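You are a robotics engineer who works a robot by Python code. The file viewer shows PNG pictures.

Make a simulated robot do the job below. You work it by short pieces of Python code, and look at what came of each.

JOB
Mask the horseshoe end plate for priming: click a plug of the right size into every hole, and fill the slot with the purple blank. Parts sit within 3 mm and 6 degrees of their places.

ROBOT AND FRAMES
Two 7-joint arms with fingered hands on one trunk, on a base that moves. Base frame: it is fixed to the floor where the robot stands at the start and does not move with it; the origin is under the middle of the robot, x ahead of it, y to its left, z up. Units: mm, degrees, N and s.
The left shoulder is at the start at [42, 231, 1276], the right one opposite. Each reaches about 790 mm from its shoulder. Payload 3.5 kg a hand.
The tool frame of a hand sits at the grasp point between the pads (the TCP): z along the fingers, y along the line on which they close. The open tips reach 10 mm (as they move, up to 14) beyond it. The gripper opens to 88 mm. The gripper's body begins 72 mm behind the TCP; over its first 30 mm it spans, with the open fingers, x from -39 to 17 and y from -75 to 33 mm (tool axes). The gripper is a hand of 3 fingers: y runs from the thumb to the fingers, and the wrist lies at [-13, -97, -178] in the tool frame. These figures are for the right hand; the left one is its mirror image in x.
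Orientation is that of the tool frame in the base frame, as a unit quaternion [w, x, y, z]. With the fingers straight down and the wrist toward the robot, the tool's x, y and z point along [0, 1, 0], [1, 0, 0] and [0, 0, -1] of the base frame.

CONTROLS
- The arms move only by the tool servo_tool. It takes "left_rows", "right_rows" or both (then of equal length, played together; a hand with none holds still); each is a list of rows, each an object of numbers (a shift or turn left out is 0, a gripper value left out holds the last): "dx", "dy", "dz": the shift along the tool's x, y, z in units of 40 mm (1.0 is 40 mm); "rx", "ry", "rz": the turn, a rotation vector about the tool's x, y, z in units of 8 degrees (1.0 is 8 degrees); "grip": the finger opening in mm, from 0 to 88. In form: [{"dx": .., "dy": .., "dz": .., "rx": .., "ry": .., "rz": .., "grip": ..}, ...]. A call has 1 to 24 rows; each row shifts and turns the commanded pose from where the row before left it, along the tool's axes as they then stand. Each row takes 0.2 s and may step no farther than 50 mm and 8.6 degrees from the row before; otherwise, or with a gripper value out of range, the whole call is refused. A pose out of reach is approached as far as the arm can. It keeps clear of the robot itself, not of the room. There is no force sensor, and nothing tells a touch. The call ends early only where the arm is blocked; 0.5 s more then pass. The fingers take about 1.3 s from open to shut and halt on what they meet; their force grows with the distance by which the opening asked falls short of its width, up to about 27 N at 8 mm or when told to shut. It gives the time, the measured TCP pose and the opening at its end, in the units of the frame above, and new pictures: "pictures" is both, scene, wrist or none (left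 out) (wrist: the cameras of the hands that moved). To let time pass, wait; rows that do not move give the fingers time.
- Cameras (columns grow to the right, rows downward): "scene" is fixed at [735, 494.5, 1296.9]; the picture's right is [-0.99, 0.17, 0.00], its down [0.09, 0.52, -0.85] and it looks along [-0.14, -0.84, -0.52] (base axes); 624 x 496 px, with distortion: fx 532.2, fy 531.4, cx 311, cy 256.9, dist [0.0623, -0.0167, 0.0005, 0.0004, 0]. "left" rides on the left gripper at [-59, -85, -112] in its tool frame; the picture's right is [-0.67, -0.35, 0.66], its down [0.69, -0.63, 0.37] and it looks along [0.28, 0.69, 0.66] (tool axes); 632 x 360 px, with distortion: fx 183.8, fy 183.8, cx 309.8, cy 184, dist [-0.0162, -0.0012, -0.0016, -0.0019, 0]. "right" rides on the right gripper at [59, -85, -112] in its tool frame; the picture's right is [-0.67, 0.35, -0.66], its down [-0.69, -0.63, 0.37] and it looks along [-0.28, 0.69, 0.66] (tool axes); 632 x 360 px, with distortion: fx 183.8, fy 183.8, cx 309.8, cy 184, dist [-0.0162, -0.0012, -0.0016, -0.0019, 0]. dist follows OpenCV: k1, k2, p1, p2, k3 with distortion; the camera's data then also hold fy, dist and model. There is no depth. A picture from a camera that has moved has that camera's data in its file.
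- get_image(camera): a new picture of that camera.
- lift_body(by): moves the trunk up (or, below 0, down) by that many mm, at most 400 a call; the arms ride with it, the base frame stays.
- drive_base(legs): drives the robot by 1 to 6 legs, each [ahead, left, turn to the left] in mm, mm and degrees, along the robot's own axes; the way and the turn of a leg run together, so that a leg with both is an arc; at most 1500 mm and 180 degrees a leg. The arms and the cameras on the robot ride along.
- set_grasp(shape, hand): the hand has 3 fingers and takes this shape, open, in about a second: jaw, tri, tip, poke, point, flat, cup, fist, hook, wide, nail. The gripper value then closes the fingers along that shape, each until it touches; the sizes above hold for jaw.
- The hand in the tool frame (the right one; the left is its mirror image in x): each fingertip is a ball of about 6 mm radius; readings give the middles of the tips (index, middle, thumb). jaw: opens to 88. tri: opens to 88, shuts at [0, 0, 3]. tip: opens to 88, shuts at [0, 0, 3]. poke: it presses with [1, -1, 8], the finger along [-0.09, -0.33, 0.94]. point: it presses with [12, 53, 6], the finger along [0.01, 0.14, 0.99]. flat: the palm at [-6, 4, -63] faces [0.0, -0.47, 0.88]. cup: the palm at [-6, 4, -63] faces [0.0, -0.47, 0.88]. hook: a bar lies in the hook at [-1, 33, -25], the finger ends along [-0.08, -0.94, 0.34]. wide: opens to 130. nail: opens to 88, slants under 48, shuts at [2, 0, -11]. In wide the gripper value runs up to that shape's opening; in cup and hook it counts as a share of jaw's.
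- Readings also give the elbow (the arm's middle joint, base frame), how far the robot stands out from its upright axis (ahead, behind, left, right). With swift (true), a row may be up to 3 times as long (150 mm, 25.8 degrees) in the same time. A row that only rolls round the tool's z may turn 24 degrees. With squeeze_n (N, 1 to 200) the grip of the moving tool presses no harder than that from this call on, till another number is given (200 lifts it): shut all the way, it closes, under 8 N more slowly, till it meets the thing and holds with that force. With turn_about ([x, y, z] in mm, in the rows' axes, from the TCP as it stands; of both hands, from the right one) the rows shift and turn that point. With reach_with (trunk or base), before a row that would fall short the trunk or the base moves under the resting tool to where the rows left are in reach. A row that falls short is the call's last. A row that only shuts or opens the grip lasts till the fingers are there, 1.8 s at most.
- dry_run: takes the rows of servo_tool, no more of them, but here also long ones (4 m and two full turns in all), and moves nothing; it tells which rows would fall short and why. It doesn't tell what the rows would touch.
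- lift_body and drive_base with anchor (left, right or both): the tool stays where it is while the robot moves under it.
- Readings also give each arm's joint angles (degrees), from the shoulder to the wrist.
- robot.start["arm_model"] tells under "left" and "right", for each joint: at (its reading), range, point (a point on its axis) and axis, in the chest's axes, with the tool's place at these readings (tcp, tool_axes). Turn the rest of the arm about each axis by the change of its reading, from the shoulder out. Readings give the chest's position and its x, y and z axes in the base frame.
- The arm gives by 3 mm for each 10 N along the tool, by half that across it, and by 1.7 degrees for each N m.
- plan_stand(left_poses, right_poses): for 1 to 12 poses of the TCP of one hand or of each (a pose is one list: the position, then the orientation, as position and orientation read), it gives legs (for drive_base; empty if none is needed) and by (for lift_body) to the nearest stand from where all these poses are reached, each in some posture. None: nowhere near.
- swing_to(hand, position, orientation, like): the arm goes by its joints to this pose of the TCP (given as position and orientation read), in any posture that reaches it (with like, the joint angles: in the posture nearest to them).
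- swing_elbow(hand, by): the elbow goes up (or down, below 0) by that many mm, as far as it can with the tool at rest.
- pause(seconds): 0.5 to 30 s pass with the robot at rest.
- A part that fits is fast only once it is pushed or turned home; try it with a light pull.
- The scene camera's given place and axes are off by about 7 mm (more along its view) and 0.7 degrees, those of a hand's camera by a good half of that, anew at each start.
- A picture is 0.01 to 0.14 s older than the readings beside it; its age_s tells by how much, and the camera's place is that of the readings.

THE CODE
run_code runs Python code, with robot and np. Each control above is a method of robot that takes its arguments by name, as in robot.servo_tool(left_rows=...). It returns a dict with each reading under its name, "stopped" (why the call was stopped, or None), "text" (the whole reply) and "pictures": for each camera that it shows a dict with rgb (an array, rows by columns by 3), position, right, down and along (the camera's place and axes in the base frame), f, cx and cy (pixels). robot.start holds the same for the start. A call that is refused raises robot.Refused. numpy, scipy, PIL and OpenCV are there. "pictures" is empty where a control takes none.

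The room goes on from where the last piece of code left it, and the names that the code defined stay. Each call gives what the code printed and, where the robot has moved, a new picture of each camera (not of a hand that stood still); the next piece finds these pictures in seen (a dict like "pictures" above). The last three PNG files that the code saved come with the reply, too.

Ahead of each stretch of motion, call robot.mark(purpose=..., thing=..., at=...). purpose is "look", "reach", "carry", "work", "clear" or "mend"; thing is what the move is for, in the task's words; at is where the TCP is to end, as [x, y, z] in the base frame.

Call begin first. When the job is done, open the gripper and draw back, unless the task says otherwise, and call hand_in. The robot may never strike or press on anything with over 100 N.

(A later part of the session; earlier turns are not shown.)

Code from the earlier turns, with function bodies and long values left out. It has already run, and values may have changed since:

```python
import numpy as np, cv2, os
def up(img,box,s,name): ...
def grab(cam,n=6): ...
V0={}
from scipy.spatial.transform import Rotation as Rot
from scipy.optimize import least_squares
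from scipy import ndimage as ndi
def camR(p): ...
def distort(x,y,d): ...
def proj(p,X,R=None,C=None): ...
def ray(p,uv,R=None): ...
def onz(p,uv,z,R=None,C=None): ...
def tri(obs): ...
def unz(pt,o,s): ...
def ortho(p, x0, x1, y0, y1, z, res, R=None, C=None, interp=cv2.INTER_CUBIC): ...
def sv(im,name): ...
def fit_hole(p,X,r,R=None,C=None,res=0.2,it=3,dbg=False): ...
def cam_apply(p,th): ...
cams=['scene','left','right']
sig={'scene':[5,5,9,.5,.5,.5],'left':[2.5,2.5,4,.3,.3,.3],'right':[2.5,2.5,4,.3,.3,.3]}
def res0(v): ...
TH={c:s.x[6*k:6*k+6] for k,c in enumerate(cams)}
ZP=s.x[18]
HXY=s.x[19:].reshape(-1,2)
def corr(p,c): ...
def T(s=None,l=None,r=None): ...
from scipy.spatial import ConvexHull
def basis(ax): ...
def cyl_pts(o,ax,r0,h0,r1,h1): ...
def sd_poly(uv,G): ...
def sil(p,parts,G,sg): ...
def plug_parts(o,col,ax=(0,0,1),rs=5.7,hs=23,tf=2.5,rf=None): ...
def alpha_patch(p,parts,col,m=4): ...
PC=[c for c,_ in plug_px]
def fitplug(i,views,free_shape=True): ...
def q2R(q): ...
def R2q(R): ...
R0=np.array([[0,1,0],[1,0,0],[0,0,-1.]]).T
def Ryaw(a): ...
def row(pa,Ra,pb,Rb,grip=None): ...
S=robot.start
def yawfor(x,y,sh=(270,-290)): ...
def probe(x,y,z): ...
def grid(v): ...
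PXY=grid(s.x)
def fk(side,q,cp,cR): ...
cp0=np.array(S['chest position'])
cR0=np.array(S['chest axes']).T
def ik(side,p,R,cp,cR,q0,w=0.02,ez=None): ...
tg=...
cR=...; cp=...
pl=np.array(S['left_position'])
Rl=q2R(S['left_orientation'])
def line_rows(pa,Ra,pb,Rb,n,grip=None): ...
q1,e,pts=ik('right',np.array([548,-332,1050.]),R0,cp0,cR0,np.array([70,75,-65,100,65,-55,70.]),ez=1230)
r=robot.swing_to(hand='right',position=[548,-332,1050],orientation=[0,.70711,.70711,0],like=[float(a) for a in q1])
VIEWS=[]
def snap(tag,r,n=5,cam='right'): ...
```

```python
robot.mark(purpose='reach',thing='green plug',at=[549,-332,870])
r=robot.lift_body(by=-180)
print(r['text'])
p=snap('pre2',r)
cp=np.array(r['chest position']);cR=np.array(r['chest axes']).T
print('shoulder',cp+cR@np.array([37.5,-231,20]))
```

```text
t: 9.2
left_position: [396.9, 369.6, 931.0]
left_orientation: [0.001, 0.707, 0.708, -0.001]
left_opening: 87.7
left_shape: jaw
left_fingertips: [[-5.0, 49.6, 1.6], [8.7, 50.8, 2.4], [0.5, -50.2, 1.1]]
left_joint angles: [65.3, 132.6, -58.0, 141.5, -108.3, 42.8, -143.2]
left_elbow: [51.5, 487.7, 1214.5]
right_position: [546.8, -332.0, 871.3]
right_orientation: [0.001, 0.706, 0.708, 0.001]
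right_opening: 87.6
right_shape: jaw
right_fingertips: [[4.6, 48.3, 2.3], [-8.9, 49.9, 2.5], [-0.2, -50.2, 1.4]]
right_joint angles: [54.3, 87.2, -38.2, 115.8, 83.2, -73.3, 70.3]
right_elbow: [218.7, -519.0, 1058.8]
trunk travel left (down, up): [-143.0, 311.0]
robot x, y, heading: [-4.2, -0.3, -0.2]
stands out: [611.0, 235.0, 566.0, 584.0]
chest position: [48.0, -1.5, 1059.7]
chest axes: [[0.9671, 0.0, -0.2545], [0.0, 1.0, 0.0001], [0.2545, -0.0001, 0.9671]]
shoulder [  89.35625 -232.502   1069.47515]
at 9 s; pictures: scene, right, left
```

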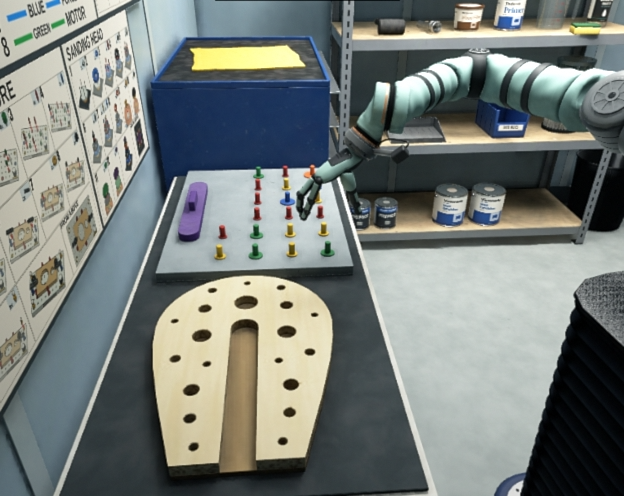

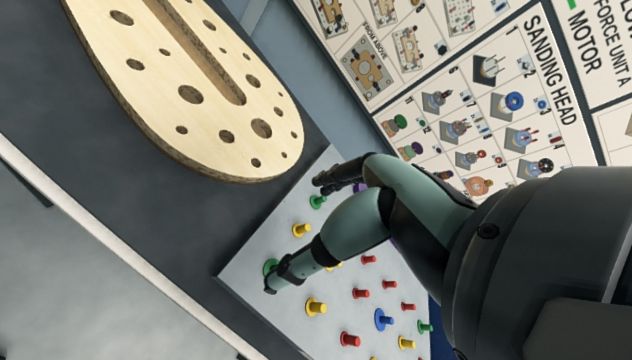

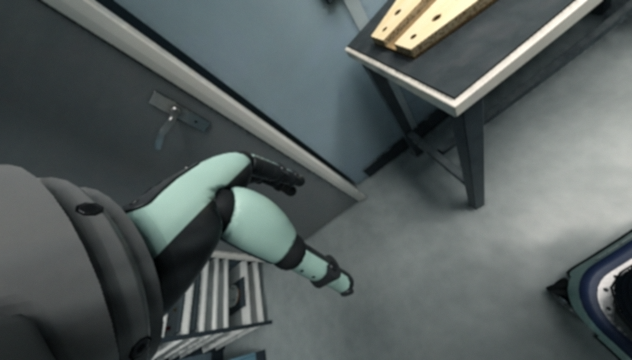

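```python
tgs=[((541,-382,772),10),((541,-382,830),10),((533,-461,830),0),((517,-620,772),-10),((640,-795,772),-30),((499,-780,772),-20),((830,-208,780),0),((604,-185,830),0),((797,48,780),18),((800,-606,785),-6),((735,-40,785),-6)]
for d in [(140,-65),(155,-65),(155,-45),(170,-55)]:
    print(d)
    for t,y in tgs:
        q1,e,pts=ik('right',np.array(t,float),Ryaw(y),cp+[d[0],d[1],0],cR,np.array([60,75,-50,90,85,-60,60.]),ez=1020)
        print('  ',t,y,q1.round(0),round(e,1),pts[3].round(0))
print(onz(V0['scene'],np.array([575.,292]),780),onz(V0['scene'],np.array([575.,292]),850))
```

```text
(140, -65)
   (541, -382, 772) 10 [  1.  86.  -9. 137.  57. -60.  69.] 0.0 [ 247. -605. 1021.]
   (541, -382, 830) 10 [ 10. 115. -18. 141.  56. -41.  83.] 2.6 [ 280. -580. 1166.]
   (533, -461, 830) 0 [ 138.  133. -144.  137.   67.  -54.   58.] 0.3 [ 184. -590. 1082.]
   (517, -620, 772) -10 [ 122.  130. -144.  110.   76.  -25.   31.] 0.3 [ 180. -589. 1108.]
   (640, -795, 772) -30 [ 35.  84. -35.  47. 110. -44.  10.] 0.0 [ 326. -590. 1019.]
   (499, -780, 772) -20 [ 107.  117. -144.   79.  161.  -18.  -41.] 11.1 [ 241. -593. 1134.]
   (830, -208, 780) 0 [ 87.  45. -76.  74.  70. -66.  79.] 0.0 [ 526. -410. 1018.]
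   (604, -185, 830) 0 [  79.   59.  -68.  134.   77. -109.  127.] 0.0 [ 484. -484. 1020.]
   (797, 48, 780) 18 [ 98.   9. -82.  47.  76. -61.  69.] 0.0 [ 536. -216. 1017.]
   (800, -606, 785) -6 [ 66.  71. -57.  48. 105. -49.   9.] 0.0 [ 429. -538. 1016.]
   (735, -40, 785) -6 [ 94.  26. -81.  84.  73. -93. 119.] 0.0 [ 547. -310. 1018.]
(155, -65)
   (541, -382, 772) 10 [ -5.  85.  -4. 140.  56. -60.  69.] 0.0 [ 248. -605. 1020.]
   (541, -382, 830) 10 [-35. 102.  31. 141.  63. -50.  74.] 1.8 [ 260. -598. 1120.]
   (533, -461, 830) 0 [ 139.  139. -144.  139.   69.  -58.   54.] 0.3 [ 176. -584. 1061.]
   (517, -620, 772) -10 [ 124.  135. -144.  112.   78.  -28.   27.] 0.4 [ 172. -583. 1094.]
   (640, -795, 772) -30 [ 27.  86. -27.  52. 107. -44.  12.] 0.0 [ 323. -596. 1020.]
   (499, -780, 772) -20 [ 107.  119. -144.   80.  161.  -19.  -43.] 9.5 [ 242. -592. 1132.]
   (830, -208, 780) 0 [ 86.  47. -76.  80.  69. -68.  83.] 0.0 [ 536. -421. 1018.]
   (604, -185, 830) 0 [  79.   59.  -69.  137.   78. -111.  130.] 0.0 [ 498. -485. 1020.]
   (797, 48, 780) 18 [ 98.  11. -82.  54.  74. -64.  75.] 0.0 [ 554. -229. 1017.]
   (800, -606, 785) -6 [ 62.  74. -54.  55. 102. -49.  13.] 0.0 [ 426. -551. 1017.]
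   (735, -40, 785) -6 [ 94.  27. -81.  87.  73. -95. 122.] 0.0 [ 562. -314. 1018.]
(155, -45)
   (541, -382, 772) 10 [-12.  84.   3. 137.  59. -57.  62.] 0.0 [ 230. -585. 1019.]
   (541, -382, 830) 10 [ 11. 127. -28. 141.  39. -26.  95.] 5.2 [ 295. -533. 1215.]
   (533, -461, 830) 0 [-29.  75.  35. 134.  79. -67.  51.] 0.0 [ 168. -577. 1017.]
   (517, -620, 772) -10 [ 124.  134. -144.  107.   87.  -26.   18.] 0.5 [ 177. -565. 1097.]
   (640, -795, 772) -30 [ 36.  84. -36.  42. 117. -45.   2.] 0.0 [ 343. -570. 1017.]
   (499, -780, 772) -20 [ 107.  118. -144.   77.  161.  -20.  -42.] 19.5 [ 248. -572. 1133.]
   (830, -208, 780) 0 [ 85.  49. -75.  81.  69. -67.  81.] 0.0 [ 530. -415. 1018.]
   (604, -185, 830) 0 [  76.   63.  -67.  138.   76. -109.  126.] 0.0 [ 482. -484. 1020.]
   (797, 48, 780) 18 [ 97.  16. -82.  59.  73. -64.  76.] 0.0 [ 559. -232. 1017.]
   (800, -606, 785) -6 [ 64.  73. -54.  49. 107. -49.   6.] 0.0 [ 432. -526. 1016.]
   (735, -40, 785) -6 [ 92.  31. -81.  91.  73. -95. 122.] 0.0 [ 560. -314. 1018.]
(170, -55)
   (541, -382, 772) 10 [-15.  83.   4. 141.  56. -59.  65.] 0.0 [ 238. -595. 1019.]
   (541, -382, 830) 10 [-63. 101.  54. 141.  59. -45.  73.] 3.2 [ 259. -585. 1136.]
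   (533, -461, 830) 0 [-32.  74.  37. 137.  78. -67.  53.] 0.0 [ 171. -584. 1017.]
   (517, -620, 772) -10 [ 57. 123. -98. 113. 140.   3. -33.] 0.7 [ 254. -567. 1179.]
   (640, -795, 772) -30 [ 23.  86. -23.  51. 110. -44.   9.] 0.0 [ 329. -588. 1020.]
   (499, -780, 772) -20 [  60.  114. -110.   77.   18.   24.   89.] 0.3 [ 284. -582. 1142.]
   (830, -208, 780) 0 [ 84.  50. -75.  85.  68. -70.  85.] 0.0 [ 543. -428. 1018.]
   (604, -185, 830) 0 [  77.   62.  -69.  140.   78. -113.  132.] 0.0 [ 505. -485. 1020.]
   (797, 48, 780) 18 [ 97.  15. -82.  62.  71. -67.  80.] 0.0 [ 574. -240. 1017.]
   (800, -606, 785) -6 [ 59.  76. -50.  58. 102. -49.  13.] 0.0 [ 426. -550. 1018.]
   (735, -40, 785) -6 [ 93.  30. -82.  93.  74. -98. 125.] 0.0 [ 576. -318. 1018.]
[ 182.2287722  -154.44675747  780.        ] [257.08655116 -66.56462742 850.        ]
at 9 s; pictures: none, as the robot has not moved
```

```python
robot.mark(purpose='reach',thing='green plug',at=[695,-390,871])
r=robot.drive_base(legs=[[148,-58,0]])
print(r['text'])
p=snap('a0',r)
```

```text
t: 11.2
left_position: [548.4, 312.8, 930.5]
left_orientation: [0.001, 0.707, 0.708, 0.0]
left_opening: 87.7
left_shape: jaw
left_fingertips: [[-5.0, 49.6, 1.6], [8.7, 50.8, 2.4], [0.5, -50.2, 1.1]]
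left_joint angles: [65.3, 132.5, -58.1, 141.5, -108.6, 42.7, -142.9]
left_elbow: [204.6, 434.9, 1214.3]
right_position: [698.8, -388.5, 870.5]
right_orientation: [0.0, 0.706, 0.708, 0.001]
right_opening: 87.6
right_shape: jaw
right_fingertips: [[4.6, 48.3, 2.3], [-8.9, 49.9, 2.5], [-0.2, -50.2, 1.4]]
right_joint angles: [54.3, 87.2, -38.2, 115.7, 83.3, -73.4, 70.2]
right_elbow: [370.7, -575.8, 1060.1]
trunk travel left (down, up): [-143.0, 311.0]
robot x, y, heading: [150.9, -54.1, 0.2]
stands out: [611.0, 264.0, 566.0, 584.0]
chest position: [200.9, -58.0, 1059.4]
chest axes: [[0.9669, 0.0016, -0.2551], [-0.0017, 1.0, 0.0001], [0.2551, 0.0003, 0.9669]]
at 11 s; pictures: scene, right, left
```

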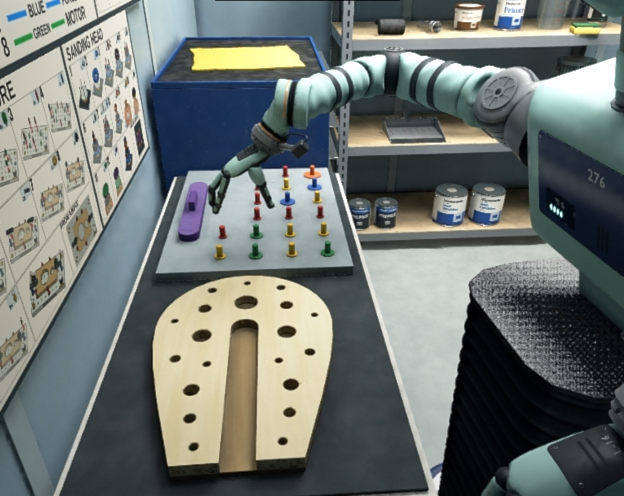

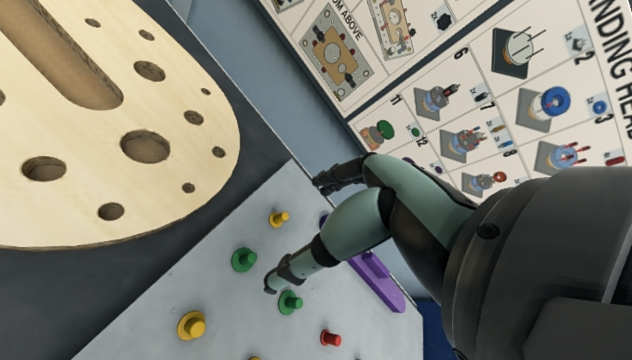

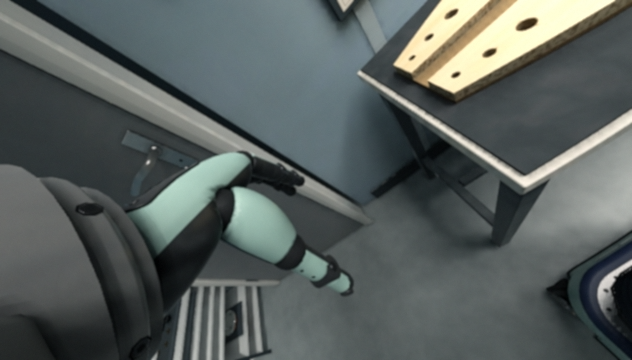

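```python
HC=['r','y','y','o','g','g','r','r','b','b','y','y','r','r','g','g','y','y','r','r']
HD={'r':11.2,'y':15.2,'g':21.2,'b':29.2,'o':39.2}
FR={'r':8.5,'y':10.6,'g':13.7,'b':17.7,'o':22.7}
RS,HSs,TF=6.0,22.0,2.5
def spl(p):
    if 'spl' not in p:
        p['spl']=[ndi.spline_filter(p['rgb'][...,k].astype(np.float32),3,output=np.float32) for k in range(3)]
    return p['spl']
def samp(p,uv):
    s=spl(p);return np.stack([ndi.map_coordinates(c,[uv[...,1],uv[...,0]],order=3,prefilter=False,mode='nearest') for c in s],-1)
def isplug(c,col):
    r,g,b=c[...,0],c[...,1],c[...,2]
    if col=='r':return (r>1.55*g+3)&(r>1.55*b)
    if col=='y':return (r>1.45*b+5)&(g>1.3*b+5)&(r>g*.95)&(r>1.6*b)
    if col=='g':return (g>1.4*r+3)&(g>1.2*b)
    if col=='b':return (b>1.5*r+3)&(b>1.2*g)
    if col=='o':return (r>1.3*g)&(r>1.8*b)
    if col=='p':return (b>1.25*g+2)&(r>1.05*g)
def isplate(c): return (c[...,0]>130)&(c[...,0]>c[...,2]*1.08)&(c[...,0]<c[...,2]*1.6)&(c[...,1]>.8*c[...,0])
def edges(p,uv,nn,inner,outer,w=1.6,S=2.0):
    # nn points outward. returns offset along nn, ok
    t=np.arange(-S-w,S+w+.01,.2);pr=samp(p,uv[:,None]+t[None,:,None]*nn[:,None]);k=int(round(w/.2))
    Hh,Ww=p['rgb'].shape[:2]
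    ci,co=pr[:,:-2*k],pr[:,2*k:];tt=t[k:-k]
    k2=3;gr=np.linalg.norm(pr[:,k+k2:len(t)-k+k2]-pr[:,k-k2:len(t)-k-k2],axis=-1)
    val=inner(ci)&outer(co)
    sc=gr*val*np.exp(-.5*(tt/(S*1.5))**2);j=sc.argmax(1);ar=np.arange(len(uv));ok=(sc[ar,j]>18)&(j>0)&(j<len(tt)-1)
    off=np.zeros(len(uv))
    for i in np.where(ok)[0]:
        seg=pr[i,j[i]:j[i]+2*k+1];a,b=seg[0],seg[-1];u=(seg-a)@(b-a)/((b-a)@(b-a))
        cr=np.where((u[:-1]<.5)&(u[1:]>=.5))[0]
        if len(cr)==0: ok[i]=False;continue
        c=cr[np.abs(cr-k).argmin()];off[i]=tt[j[i]]+(c-k+(.5-u[c])/(u[c+1]-u[c]))*.2
        if abs(c-k)>3.5: ok[i]=False
    ok&=(uv[:,0]>4)&(uv[:,0]<Ww-5)&(uv[:,1]>4)&(uv[:,1]<Hh-5)
    return off,ok
def ring(o,ax,r,h,n):
    u,v,w=basis(ax);a=np.linspace(0,2*np.pi,n,endpoint=False);return o+w*h+r*(np.cos(a)[:,None]*u+np.sin(a)[:,None]*v)
def meas_hole(p,X,r,S=2.5):
    X=np.array(X,float);b=0
    for it in range(4):
        P3=ring(X,(0,0,1),r,0,48);uv=proj(p,P3);tg=np.roll(uv,-1,0)-np.roll(uv,1,0);nn=np.c_[tg[:,1],-tg[:,0]];nn/=np.linalg.norm(nn,axis=1)[:,None]
        if ((uv-uv.mean(0))*nn).sum()<0:nn=-nn
        if not np.isfinite(uv).all() or np.abs(uv).max()>2000:return None
        off,ok=edges(p,uv,nn,lambda c:(c[...,0]<185)&(c[...,0]>c[...,2]*1.12)&(c[...,1]<c[...,0]*1.05)&(c[...,1]>c[...,0]*.6),isplate,S=S if it<2 else 1.2)
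        if ok.sum()<16:return None
        J=np.stack([((proj(p,P3+d)-uv)*nn).sum(1) for d in np.eye(3)[:2]*.1],1)*10
        A=np.c_[J,np.ones(48)][ok];y=off[ok];wt=np.ones(len(y))
        for k in range(5):
            M=(A*wt[:,None]).T@A+np.diag([0,0,2.]);d=np.linalg.solve(M,(A*wt[:,None]).T@y);e=y-A@d;wt=1/(1+(e/.25)**2)
        X[:2]+=d[:2]
    return dict(X=X,uv=proj(p,X),n=ok.sum(),frac=ok.mean(),bias=d[2],rms=np.sqrt((wt*e*e).sum()/wt.sum()),cov=np.linalg.inv(M)[:2,:2]*.3**2)
def contour(p,parts,step=1.0):
    # parts: list of (rings A,B) point sets; returns index data for silhouette samples
    uvs=[proj(p,q) for q in parts];hs=[ConvexHull(u) for u in uvs];out=[]
    for k,(u,h) in enumerate(zip(uvs,hs)):
        for (a,b),eq in zip(h.simplices,h.equations):
            L=np.linalg.norm(u[a]-u[b]);n=max(1,int(round(L/step)))
            for s in (np.arange(n)+.5)/n:
                out.append((k,a,b,s,eq[0],eq[1],min(1,L/n/step)))
    out=np.array(out);k,a,b=[out[:,i].astype(int) for i in range(3)];s=out[:,3:4]
    st=np.cumsum([0]+[len(q) for q in parts]);a=a+st[k];b=b+st[k]
    Pa=np.concatenate(parts);uv=proj(p,Pa[a]*(1-s)+Pa[b]*s);keep=np.ones(len(uv),bool)
    for m,h in enumerate(hs):
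        sd=(uv@h.equations[:,:2].T+h.equations[:,2]).max(-1);keep&=(k==m)|(sd>1.0)
    return a[keep],b[keep],s[keep],out[keep,4:6],out[keep,6],uv[keep]
def fit_model(views,model,x0,prior,col,its=5,S0=2.5,dbg=None,mu=None):
    # generic silhouette fit. prior: sigma per parameter; one edge bias per view
    x=np.array(x0,float);mu=x.copy() if mu is None else np.array(mu,float);nv=len(views);bias=np.zeros(nv)
    for it in range(its):
        parts=model(x);Pa=np.concatenate(parts);dP=[(np.concatenate(model(x+e*.05))-Pa)/.05 for e in np.eye(len(x))]
        As,ys,ws,dbgs=[],[],[],[]
        for vi,p in enumerate(views):
            a,b,s,nn,w,uv=contour(p,parts)
            off,ok=edges(p,uv,nn,lambda c:isplug(c,col),lambda c:~isplug(c,col),S=S0 if it<its-2 else 1.2)
            P3=Pa[a]*(1-s)+Pa[b]*s
            J=np.stack([((proj(p,P3+(d[a]*(1-s)+d[b]*s)*.05)-uv)*nn).sum(1)/.05 for d in dP],1)
            B=np.zeros((len(uv),nv));B[:,vi]=1
            As.append(np.c_[J,B][ok]);ys.append(off[ok]);ws.append(w[ok]);dbgs.append((uv,nn,off,ok))
        A=np.concatenate(As);y=np.concatenate(ys);w0=np.concatenate(ws)/.35**2
        if len(y)<8:return None
        Pm=np.diag(1/np.r_[prior,np.full(nv,.15)]**2);pm=np.r_[mu-x,np.zeros(nv)];wt=np.ones(len(y))
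        for k in range(8):
            M=(A*(wt*w0)[:,None]).T@A+Pm;d=np.linalg.solve(M,(A*(wt*w0)[:,None]).T@y+Pm@pm);e=y-A@d;wt=1/(1+(e/(.8 if it==0 else .35))**2)
        x+=d[:len(x)]
    return dict(x=x,bias=d[len(x):],cov=np.linalg.inv(M)[:len(x),:len(x)],n=[int(g[3].sum()) for g in dbgs],frac=[g[3].mean() for g in dbgs],rms=np.sqrt((wt*e*e).sum()/wt.sum()),dbg=dbgs)
def pparts(o,col,ax=(0,0,1)): return plug_parts(np.asarray(o,float),col,ax,RS,HSs,TF,FR[col])
def inview(p,X,m=6):
    Y=(np.asarray(X)-p['position'])@camR(p)
    if Y[2]<30 or np.hypot(*Y[:2])/Y[2]>2.1:return False
    u=proj(p,X);Hh,Ww=p['rgb'].shape[:2];return m<u[0]<Ww-m and m<u[1]<Hh-m
def meas_plug(p,X,col,S=2.5):
    f=fit_model([p],lambda x:pparts([x[0],x[1],X[2]],col),X[:2],[8,8],col,S0=S)
    if f is None:return None
    Y=np.r_[f['x'],X[2]];return dict(X=Y,uv=proj(p,Y),n=f['n'][0],frac=f['frac'][0],bias=f['bias'][0],rms=f['rms'],cov=f['cov'])
ZF=759.2
for c in cams: V0[c]['cam']=c;V0[c]['tag']='s_'+c
ALL=[V0['scene'],V0['left'],V0['right']]+VIEWS
placed={};gone=set()
def observe(p,q=None,S=2.5,verbose=False,maxd=1e9):
    q=corr(p,p['cam']) if q is None else q;spl(p);q['spl']=p['spl'];ob={}
    for i in range(20):
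        X=np.r_[HXY[i],ZP]
        if i not in placed and inview(q,X) and np.linalg.norm(X-q['position'])<maxd:
            m=meas_hole(q,X,HD[HC[i]]/2,S)
            if m and m['frac']>.7 and m['rms']<.3:ob['h',i]=m
        X=np.r_[PXY[i],ZF]
        if i not in gone and inview(q,X) and inview(q,X+[0,0,22]) and np.linalg.norm(X-q['position'])<maxd:
            m=meas_plug(q,X,PC[i],S)
            if m and m['frac']>.55 and m['rms']<.3:ob['p',i]=m
    p['ob']=ob
    if verbose:
        for k,m in ob.items():print(' ',k,(m['X'][:2]-(HXY if k[0]=='h' else PXY)[k[1]]).round(1),round(m['frac'],2),round(m['bias'],2),round(m['rms'],2))
    return ob
import time;t0=time.time()
for p in ALL:
    print(p['tag']);observe(p,verbose=p['tag'] in('a0','pre2'));print(len(p['ob']))
print(time.time()-t0)
```

```text
s_scene
40
s_left
31
s_right
32
pre1
36
pre2
  ('h', 0) [ 2.3 -0.3] 1.0 0.08 0.08
  ('h', 1) [ 2.7 -0.3] 1.0 -0.02 0.1
  ('h', 2) [ 2. -0.] 1.0 0.2 0.09
  ('p', 2) [ 1.9 -0.6] 1.0 0.1 0.22
  ('h', 3) [2.  0.2] 1.0 0.14 0.1
  ('h', 4) [2.9 0.3] 1.0 0.04 0.13
  ('p', 4) [ 1.1 -2.3] 1.0 0.03 0.18
  ('h', 5) [1.8 0.5] 1.0 0.22 0.1
  ('p', 5) [ 1.1 -3. ] 1.0 0.01 0.17
  ('h', 6) [3.1 0.4] 1.0 -0.07 0.09
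  ('p', 6) [ 0.9 -3.1] 1.0 -0.09 0.17
  ('h', 7) [1.6 0.6] 1.0 0.33 0.13
  ('p', 7) [ 0.4 -4.1] 1.0 0.11 0.22
  ('h', 8) [3.1 0.6] 1.0 0.07 0.13
  ('p', 8) [ 1.9 -2.3] 0.96 -0.19 0.22
  ('h', 9) [1.9 0.9] 1.0 0.27 0.15
  ('h', 10) [3.3 1.3] 1.0 0.01 0.12
  ('p', 10) [ 0.9 -2.4] 1.0 0.0 0.23
  ('h', 11) [1.9 1. ] 1.0 0.32 0.16
  ('p', 11) [ 0.7 -3.2] 1.0 0.15 0.18
  ('h', 12) [2.9 0.8] 1.0 0.01 0.11
  ('p', 12) [ 0.4 -1.4] 0.93 -0.11 0.24
  ('h', 13) [2.2 0.9] 1.0 0.1 0.15
  ('h', 14) [3.  1.7] 1.0 0.07 0.12
  ('h', 15) [2.1 1.3] 1.0 0.2 0.16
  ('p', 15) [ 0.8 -1.8] 1.0 0.18 0.21
  ('p', 16) [ 0.7 -2.6] 1.0 0.16 0.23
27
a0
  ('h', 0) [-1.4 -1.3] 1.0 0.53 0.13
  ('p', 0) [-1.4 -2.4] 1.0 -0.09 0.25
  ('h', 1) [-1.1 -1.1] 1.0 0.47 0.11
  ('h', 2) [-1.7 -1.3] 1.0 0.62 0.11
  ('p', 2) [-1.3 -1.6] 1.0 0.31 0.11
  ('h', 3) [-1.7 -1.1] 1.0 0.47 0.15
  ('p', 3) [-1.9 -3.2] 1.0 0.29 0.12
  ('h', 4) [-1.2 -0.8] 1.0 0.3 0.15
  ('p', 4) [-2.2 -3.3] 1.0 0.15 0.2
  ('h', 5) [-1.9 -1.1] 1.0 0.64 0.14
  ('h', 6) [-1.2 -0.6] 1.0 0.11 0.14
  ('h', 8) [-1.3 -0.7] 1.0 0.3 0.16
  ('p', 8) [-2.3 -2.1] 0.98 0.44 0.23
  ('h', 10) [-1.2 -0.4] 1.0 0.21 0.15
  ('h', 12) [-1.4 -0.5] 1.0 0.23 0.15
15
1.8000714778900146
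at 11 s; pictures: none, as the robot has not moved
```

```python
from scipy.sparse import lil_matrix
def bundle(views,verbose=True,sp=.25,sr=.04,odo=3.):
    global TH,HXY,PXY,ZP,ZF,ODO
    nv=len(views);pre=[v['tag'].startswith(('s_','pre')) and v['cam']!='scene' for v in views]
    dat=[]
    for v in views:
        ks=list(v['ob']);idx=np.array([k[1]+(20 if k[0]=='p' else 0) for k in ks],int)
        sg=np.array([(.1 if k[0]=='h' else (.35 if PC[k[1]]=='y' else .2))*(2 if v['cam']=='left' else 1) for k in ks])
        dat.append((idx,np.array([v['ob'][k]['uv'] for k in ks]).reshape(-1,2),sg))
    def pose(v,i,x):
        R,C=cam_apply(v,x[6*cams.index(v['cam']):][:6])
        if v['cam']!='scene':
            e=x[103+6*i:109+6*i];R=Rot.from_rotvec(np.radians(e[3:])).as_matrix()@R;C=C+e[:3]
        if pre[i]:
            Rz=Rot.from_euler('z',x[102],degrees=True).as_matrix();R=Rz@R;C=Rz@C+[x[100],x[101],0]
        return R,C
    def f(x):
        X=np.c_[x[20:100].reshape(-1,2),np.r_[np.full(20,x[18]),np.full(20,x[19])]];out=[]
        for i,(v,(idx,uv,sg)) in enumerate(zip(views,dat)):
            R,C=pose(v,i,x);e=((proj(v,X[idx],R,C)-uv)/sg[:,None]).ravel();out.append(np.sign(e)*np.sqrt(8*(np.sqrt(1+e*e/4)-1)))
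        out+=[x[:18]/np.r_[sig['scene'],sig['left'],sig['right']],x[100:103]/[odo,odo,odo*.07],x[103:]/np.tile([sp]*3+[sr]*3,nv)]
        return np.concatenate(out)
    x0=np.r_[TH['scene'],TH['left'],TH['right'],ZP,ZF,HXY.ravel(),PXY.ravel(),np.zeros(3+6*nv)]
    s=least_squares(f,x0,x_scale='jac',max_nfev=15);x=s.x;sd=np.sqrt(np.diag(np.linalg.inv(s.jac.T@s.jac)))
    TH={c:x[6*k:6*k+6] for k,c in enumerate(cams)};ZP,ZF=x[18:20];HXY=x[20:60].reshape(-1,2).copy();PXY=x[60:100].reshape(-1,2).copy();ODO=x[100:103]
    if verbose:
        for k,c in enumerate(cams):print(c,TH[c].round(2),sd[6*k:6*k+6].round(2))
        print('ZP,ZF',x[18:20].round(2),sd[18:20].round(2),'odo',ODO.round(2),sd[100:103].round(2),'xy sd',sd[20:22].round(2));o=0
        for i,(v,d) in enumerate(zip(views,dat)):
            n=2*len(d[0]);print(v['tag'],n//2,'rms',np.sqrt(np.mean(s.fun[o:o+n]**2)).round(2) if n else None,x[103+6*i:109+6*i].round(2));o+=n
    return s
s=bundle(ALL)
print(HXY.round(1).tolist());print(PXY.round(1).tolist())
# hole size
for col in 'rygbo':
    A=[];y=[]
    for p in ALL[2:]:
        for k,m in p['ob'].items():
            if k[0]=='h' and HC[k[1]]==col:
                q=corr(p,'right');u=proj(q,ring(m['X'],(0,0,1),1,0,16));A.append([1,np.linalg.norm(u-u.mean(0),axis=1).mean()]);y.append(m['bias'])
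    c=np.linalg.lstsq(np.array(A),np.array(y),rcond=None)[0];print(col,c.round(2),HD[col]+2*c[1])
up(VIEWS[-1]['rgb'],(160,130,420,360),5,'a.png')
```

```text
scene [ 1.05  1.65 -6.74  0.21  0.81  0.13] [2.5  2.13 2.32 0.04 0.1  0.07]
left [ 2.42 -1.38  0.79 -0.12  0.55  0.3 ] [1.86 1.87 2.38 0.14 0.12 0.11]
right [-0.17 -1.63 -4.2   0.22  0.32 -0.19] [1.82 1.84 2.38 0.08 0.05 0.08]
ZP,ZF [762.72 760.09] [2.16 2.17] odo [-2.33 -2.2   0.11] [0.53 0.73 0.05] xy sd [2.18 1.84]
s_scene 40 rms 0.53 [ 0. -0.  0.  0.  0. -0.]
s_left 31 rms 0.31 [ 0.   -0.02 -0.01 -0.    0.01 -0.01]
s_right 32 rms 0.51 [ 0.48  0.25  0.13 -0.01 -0.06 -0.03]
pre1 36 rms 0.52 [-0.45  0.04  0.51 -0.01  0.02  0.05]
pre2 27 rms 0.57 [-0.05 -0.28 -0.49 -0.    0.02 -0.02]
a0 15 rms 0.36 [ 0.02  0.01 -0.13  0.02  0.01 -0.01]
[[703.3, -297.8], [765.1, -286.1], [645.6, -273.7], [709.5, -240.2], [778.5, -234.4], [643.2, -220.3], [826.4, -209.2], [601.6, -185.8], [784.0, -164.7], [652.6, -150.8], [822.2, -118.2], [625.2, -97.6], [777.1, -98.6], [673.5, -87.8], [798.2, -50.4], [663.0, -36.4], [799.6, -0.3], [672.2, 12.9], [794.3, 45.4], [686.9, 56.6]]
[[748.2, -405.0], [739.6, -484.4], [679.2, -397.0], [670.1, -477.5], [661.3, -556.6], [652.9, -635.7], [644.5, -715.2], [635.2, -794.0], [608.7, -390.1], [600.1, -468.8], [591.7, -548.9], [583.2, -628.5], [574.8, -706.2], [566.4, -787.3], [538.5, -382.8], [530.6, -461.9], [522.2, -541.8], [513.8, -619.7], [505.4, -700.1], [496.2, -779.1]]
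r [-0.17  0.51] 12.218902153386788
y [-0.18  0.59] 16.371370516840123
g [-0.17  0.51] 22.21508941968523
b [-0.2   0.61] 30.42872471830021
o [-0.2   0.65] 40.49038032217701
at 11 s; pictures: a.png
```

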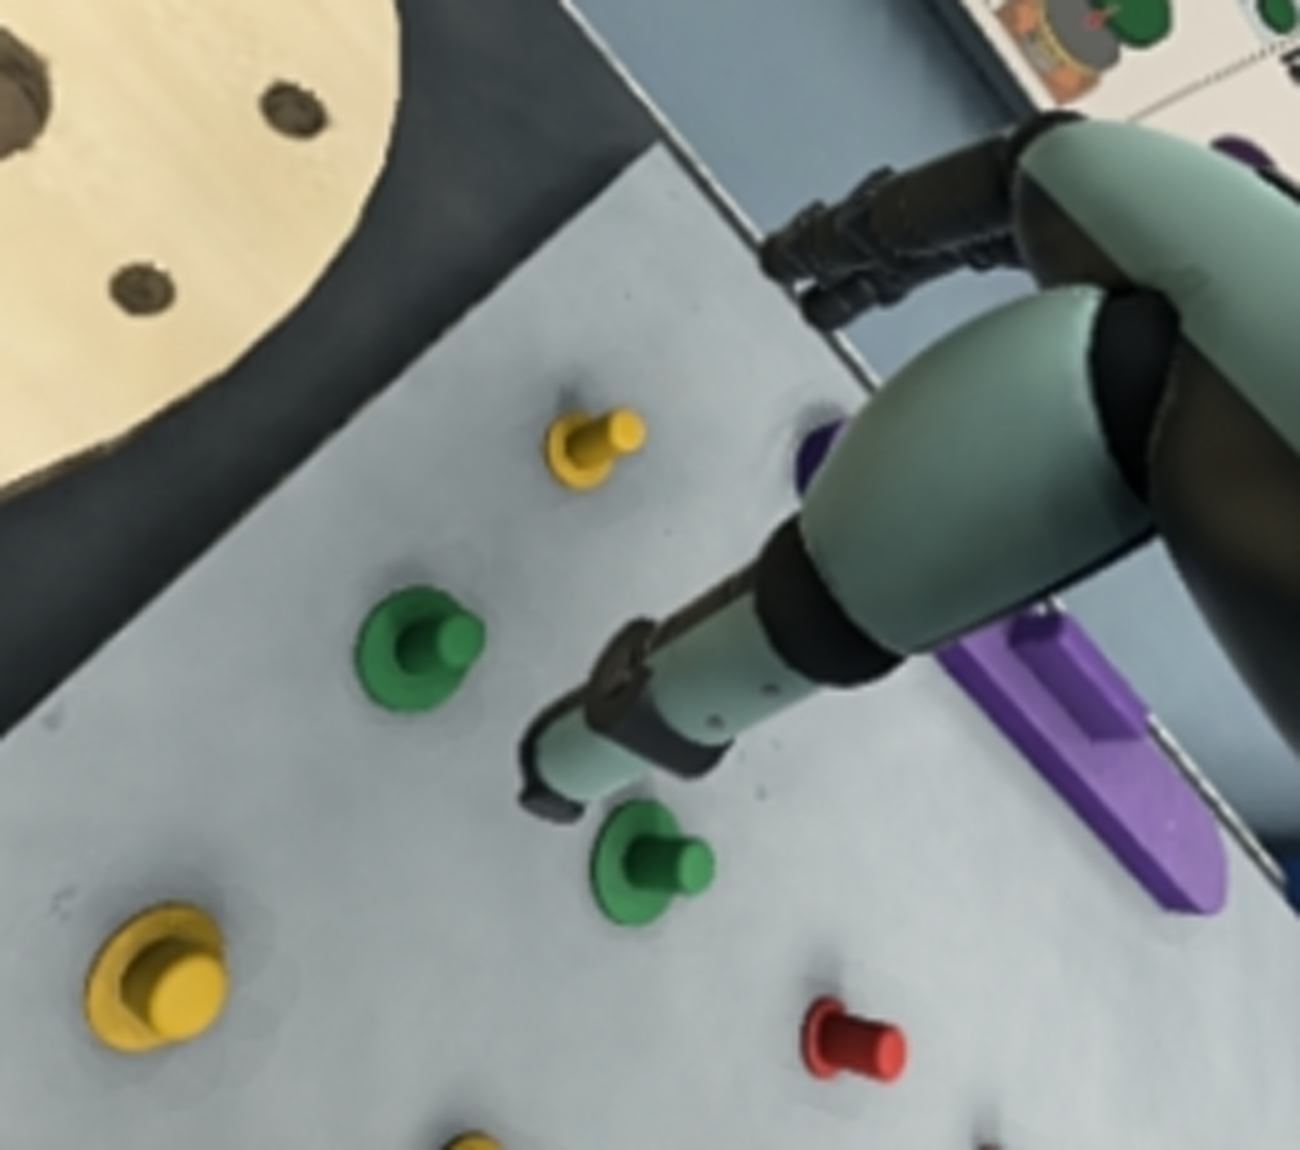

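```python
HD={'r':12.2,'y':16.2,'g':22.2,'b':30.2,'o':40.2}
FR={'r':9,'y':11,'g':14,'b':18,'o':23}
def tips(r): return np.array(r['right_position'])+np.array(r['right_fingertips'])@q2R(r['right_orientation']).T
def crop(p,c,w,s,circles=(),pts=(),h=None):
    h=w if h is None else h
    M=np.array([[s,0,(w-c[0])*s],[0,s,(h-c[1])*s]],float)
    im=cv2.warpAffine(p['rgb'],M,(int(2*w*s),int(2*h*s)),flags=cv2.INTER_CUBIC)
    for uv,colr in circles:
        cv2.polylines(im,[np.round((uv@M[:,:2].T+M[:,2])*16).astype(np.int32)],True,colr,1,cv2.LINE_AA,4)
    for uv,colr in pts:
        for u in np.atleast_2d(uv): cv2.circle(im,tuple(np.round((u@M[:,:2].T+M[:,2])*16).astype(int).tolist()),20,colr,-1,cv2.LINE_AA,4)
    return im
def ball(q,X,r=6):
    d=X-q['position'];return proj(q,ring(X,d,r,0,32))
p=VIEWS[-1];q=corr(p,'right');tp=tips(p['r'])
cs=[(ball(q,X),(255,0,0)) for X in tp]+[(ball(p,X),(0,0,255)) for X in tp]
a=np.hstack([crop(p,proj(q,tp[0]),25,12,cs),crop(p,proj(q,tp[2]),25,12,cs)]);sv(a,'a.png')
sc,_=grab('scene',3);qs=corr(sc,'scene')
cs=[(ball(qs,X),(255,0,0)) for X in tp]
sv(np.hstack([crop(sc,proj(qs,tp[0]),20,15,cs),crop(sc,proj(qs,tp[2]),20,15,cs)]),'b.png')
```

```text
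at 11 s; pictures: a.png, b.png
```

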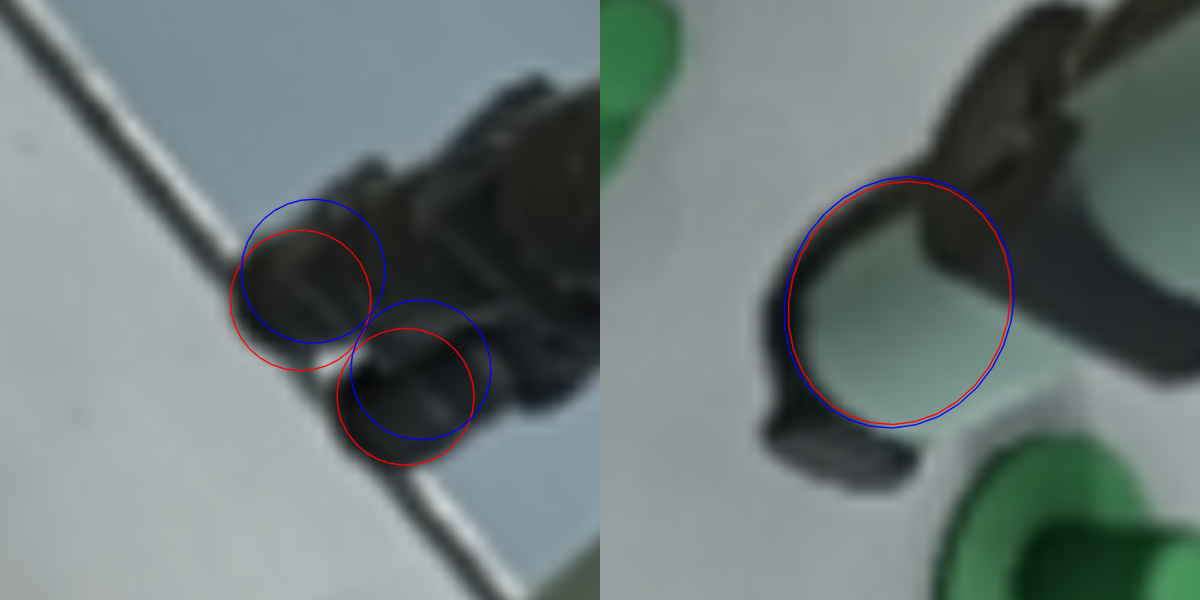

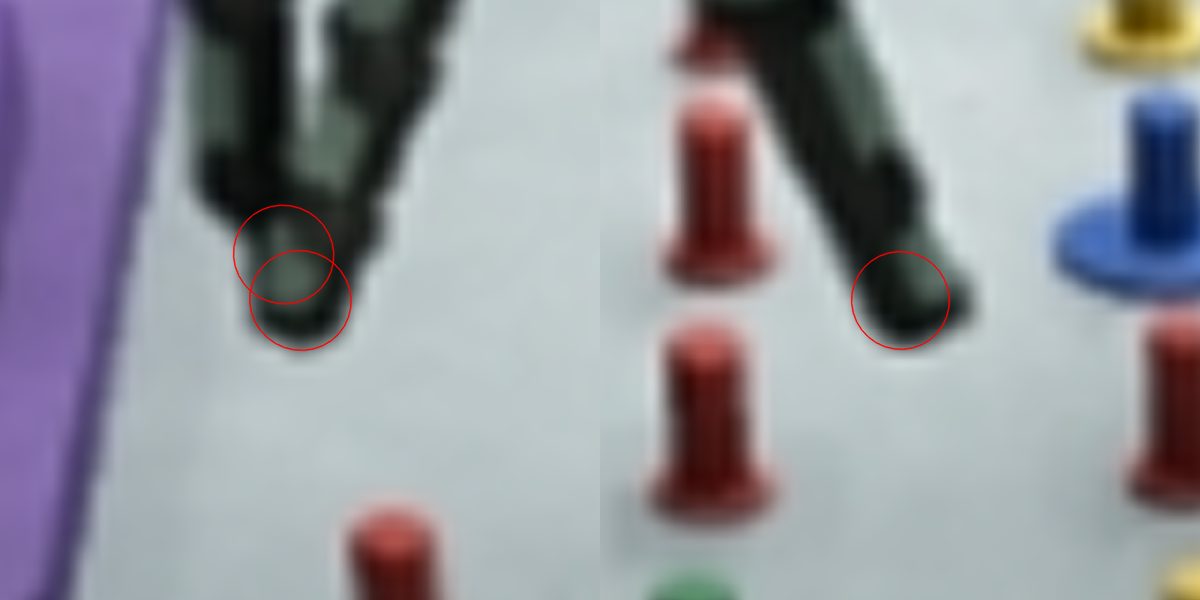

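```python
ST={'p':np.array(r['right_position']),'R':q2R(r['right_orientation']),'g':88.,'r':r}
def rounded(pts,rad=35):
    pts=[np.asarray(a,float) for a in pts];out=[pts[0]]
    for i in range(1,len(pts)-1):
        a,b,c=pts[i-1:i+2];la,lc=np.linalg.norm(a-b),np.linalg.norm(c-b)
        rr=rad[i-1] if isinstance(rad,(list,tuple)) else rad
        da=min(rr,la*(1 if i==1 else .5));dc=min(rr*1.6,lc*(1 if i==len(pts)-2 else .5)) if lc>la else min(rr,lc*(1 if i==len(pts)-2 else .5))
        if la>lc: da=min(rr*1.6,la*(1 if i==1 else .5))
        A=b+(a-b)/la*da;C=b+(c-b)/lc*dc
        for t in np.linspace(0,1,16):out.append((1-t)**2*A+2*t*(1-t)*b+t*t*C)
    out.append(pts[-1]);return np.array(out)
def plan(pts,Rb=None,grip=None,rad=35,v0=12,v1=6,vmax=46,acc=13,turn=(0.,1.),gspan=(0.,1.),start=None):
    st=ST if start is None else start
    pa,Ra=st['p'],st['R'];Rb=Ra if Rb is None else Rb
    cur=rounded([pa]+list(pts),rad);s=np.r_[0,np.cumsum(np.linalg.norm(np.diff(cur,axis=0),axis=1))];L=s[-1]
    rv=Rot.from_matrix(Ra.T@Rb).as_rotvec();ang=np.degrees(np.linalg.norm(rv))
    vm=min(vmax,8.0*L*(turn[1]-turn[0])/max(ang*1.25,1e-6))
    n=1
    while True:
        st_=np.minimum(np.minimum(v0+acc*np.arange(n),v1+acc*np.arange(n)[::-1]),vm)
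        if st_.sum()>=L-1e-6:break
        n+=1
    ss=np.cumsum(st_)*L/st_.sum();rows=[];p0,Rp=pa,Ra
    for d in ss:
        p1=np.array([np.interp(d,s,cur[:,k]) for k in range(3)])
        u=np.clip((d/max(L,1e-9)-turn[0])/(turn[1]-turn[0]),0,1);u=.5*u+.5*(3*u*u-2*u**3);R1=Ra@Rot.from_rotvec(rv*u).as_matrix()
        g=None if grip is None or d/max(L,1e-9)<gspan[0] else grip
        rows.append(row(p0,Rp,p1,R1,g));p0,Rp=p1,R1
    return rows,p0,Rp
def brief(r):
    e=np.array(r['right_position'])-ST['p'];er=np.degrees(Rot.from_matrix(q2R(r['right_orientation'])@ST['R'].T).as_rotvec())
    print('t',r['t'],'pos',r['right_position'],'err',e.round(1),er.round(2),'open',r['right_opening'],'q',np.round(r['right_joint angles']).astype(int).tolist(),'elb z',r['right_elbow'][2],'STOP '+str(r['stopped']) if r['stopped'] else '')
def run(rows,pe,Re,**kw):
    r=robot.servo_tool(right_rows=rows,**kw);ST['p'],ST['R'],ST['r']=np.array(pe),Re,r
    for w in rows:
        if 'grip' in w:ST['g']=w['grip']
    brief(r)
    if r['stopped']:print(r['text'])
    return r
def go(pts,Rb=None,grip=None,kw={},check=True,**k):
    rows,pe,Re=plan(pts,Rb,grip,**k)
    if check:
        t=robot.dry_run(right_rows=rows)['text']
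        if 'every row is in reach' not in t: raise RuntimeError(t)
    return run(rows,pe,Re,**kw)
GO=np.array([-2.,.7,0])
def gpos(i,R,z): return np.r_[PXY[i],z]-R@GO
tgt=gpos(2,R0,ZF+40)
robot.mark(purpose='reach',thing='green plug',at=gpos(2,R0,ZF+14).tolist())
r=go([tgt+[0,0,25],tgt],R0,grip=36)
print(r['right_fingertips'])
p=snap('a1',r);observe(p,verbose=True);ALL.append(p)
q=corr(p,'right');tp=tips(r)
sv(crop(p,proj(q,p['tcp']+[0,0,-15]),60,8,[(ball(q,X),(255,0,0)) for X in tp]),'a.png')
```

```text
t 12.7 pos [678.8, -393.6, 800.8] err [0.3 1.4 0.7] [ 0.08 -0.08  0.16] open 30.6 q [44, 86, -40, 117, 70, -65, 72] elb z 1033.9 
[[4.4, 16.6, 2.5], [-8.9, 20.8, 1.5], [0.5, -13.8, 0.4]]
  ('h', 0) [ 2.6 -0.1] 1.0 -0.05 0.14
  ('h', 1) [ 2.7 -0.3] 1.0 -0.17 0.11
  ('h', 2) [ 2.4 -0. ] 1.0 -0.05 0.13
  ('p', 2) [ 2.6 -0.6] 0.81 0.04 0.13
  ('h', 3) [ 2.8 -0. ] 1.0 -0.05 0.13
  ('p', 3) [ 2.4 -0.8] 1.0 0.01 0.14
  ('h', 4) [3.2 0. ] 1.0 -0.13 0.14
  ('p', 4) [ 2.3 -1. ] 1.0 -0.07 0.17
  ('h', 5) [2.6 0.2] 1.0 -0.18 0.14
  ('h', 6) [3.4 0.4] 1.0 -0.21 0.1
  ('p', 8) [ 2.2 -0.5] 1.0 0.1 0.15
at 13 s; pictures: scene, right, a.png
```

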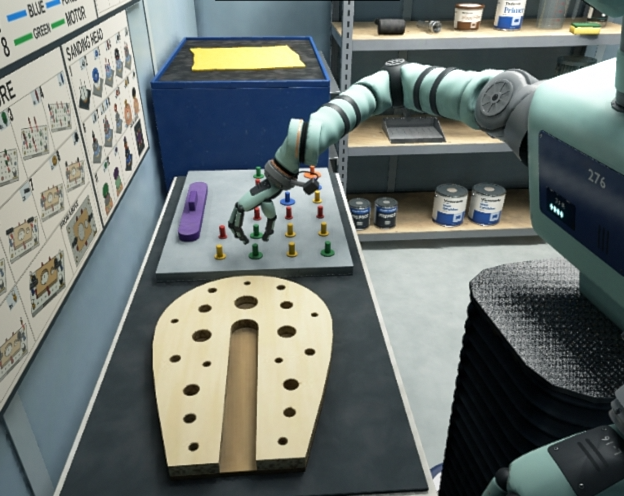

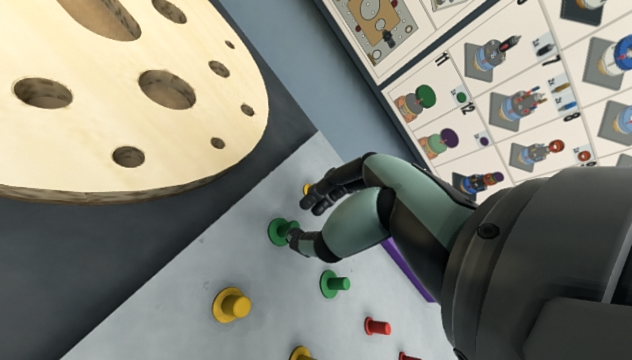

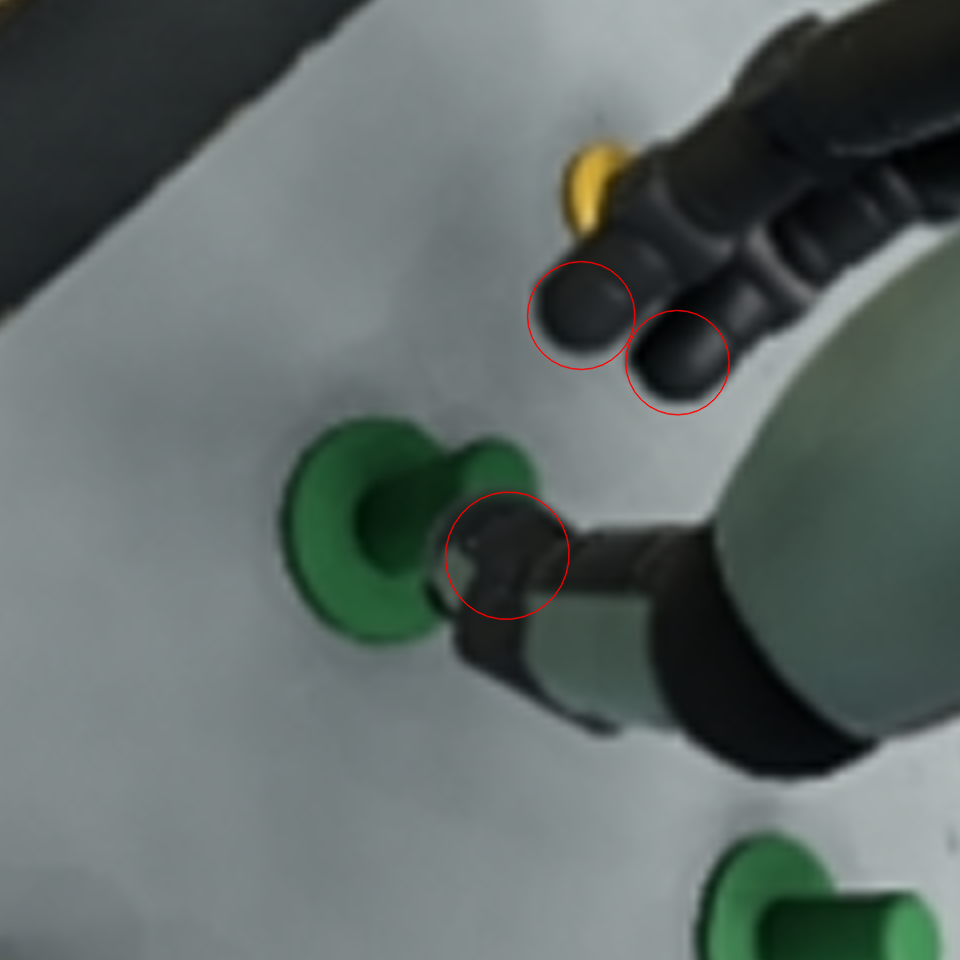

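```python
print(r['text'])
print(robot.dry_run(right_rows=[dict(dx=0)])['text'])
print(tips(r).round(1))
s=bundle(ALL,sp=1.2,sr=.15,odo=1.)
p2,_=grab('right',3)
print(p2['position'],p['position'],np.abs(p2['rgb'].astype(float)-p['rgb']).mean())
sc,_=grab('scene',3);qs=corr(sc,'scene');tp=tips(r)
sv(crop(sc,proj(qs,tp.mean(0)+[0,0,10]),40,12,[(ball(qs,X),(255,0,0)) for X in tp]),'b.png')
```

```text
t: 12.7
left_position: [548.8, 313.0, 930.1]
left_orientation: [-0.001, 0.706, 0.708, -0.002]
left_opening: 87.7
left_shape: jaw
left_fingertips: [[-5.0, 49.6, 1.6], [8.7, 50.8, 2.4], [0.5, -50.2, 1.1]]
left_joint angles: [65.2, 132.4, -58.1, 141.5, -108.7, 42.8, -142.8]
left_elbow: [200.2, 432.2, 1213.9]
right_position: [678.8, -393.6, 800.8]
right_orientation: [0.0, 0.706, 0.708, 0.001]
right_opening: 30.6
right_shape: jaw
right_fingertips: [[4.4, 16.6, 2.5], [-8.9, 20.8, 1.5], [0.5, -13.8, 0.4]]
right_joint angles: [44.3, 85.5, -39.9, 117.3, 69.7, -64.7, 72.4]
right_elbow: [352.6, -579.7, 1033.9]
right joints allow a turn about the tool's z of: [70.0, -140.0]
trunk travel left (down, up): [-143.0, 311.0]
robot x, y, heading: [150.8, -54.1, 0.2]
stands out: [581.0, 264.0, 567.0, 588.0]
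chest position: [200.8, -57.9, 1059.3]
chest axes: [[0.9669, 0.0016, -0.2552], [-0.0017, 1.0, 0.0], [0.2552, 0.0004, 0.9669]]
every row is in reach
right fingertips at the last pose, as now bent (base frame): [[695.0, -389.0, 798.0], [700.0, -403.0, 798.0], [665.0, -393.0, 799.0]]
[[ 695.4 -389.1  798.3]
 [ 699.6 -402.4  799.3]
 [ 665.  -393.1  800.4]]
scene [ 0.2   2.08 -5.81  0.23  0.8   0.14] [2.9  2.33 3.41 0.04 0.14 0.09]
left [ 2.39 -1.23  0.65 -0.17  0.45  0.18] [1.96 1.95 2.53 0.18 0.17 0.17]
right [-0.21 -1.61 -4.09  0.23  0.27 -0.25] [1.89 1.97 2.53 0.12 0.1  0.12]
ZP,ZF [762.92 760.35] [2.53 2.54] odo [-0.22 -0.65 -0.01] [0.82 0.81 0.06] xy sd [2.41 2.07]
s_scene 40 rms 0.52 [ 0.  0.  0. -0. -0.  0.]
s_left 31 rms 0.31 [ 0.03 -0.55 -0.3  -0.02  0.12 -0.04]
s_right 32 rms 0.46 [ 0.81  0.33  0.55 -0.07 -0.06 -0.01]
pre1 36 rms 0.49 [-0.74 -0.14  0.65 -0.03 -0.01  0.11]
pre2 27 rms 0.55 [-0.42 -0.58 -0.48 -0.01 -0.04  0.03]
a0 15 rms 0.39 [ 1.29  0.19 -0.05  0.06  0.02 -0.06]
a1 11 rms 0.52 [-0.98  0.59 -0.32 -0.02  0.02 -0.02]
[ 595.5 -335.4  912.7] [ 595.5 -335.4  912.7] 0.6037696319737459
at 13 s; pictures: scene, b.png
```

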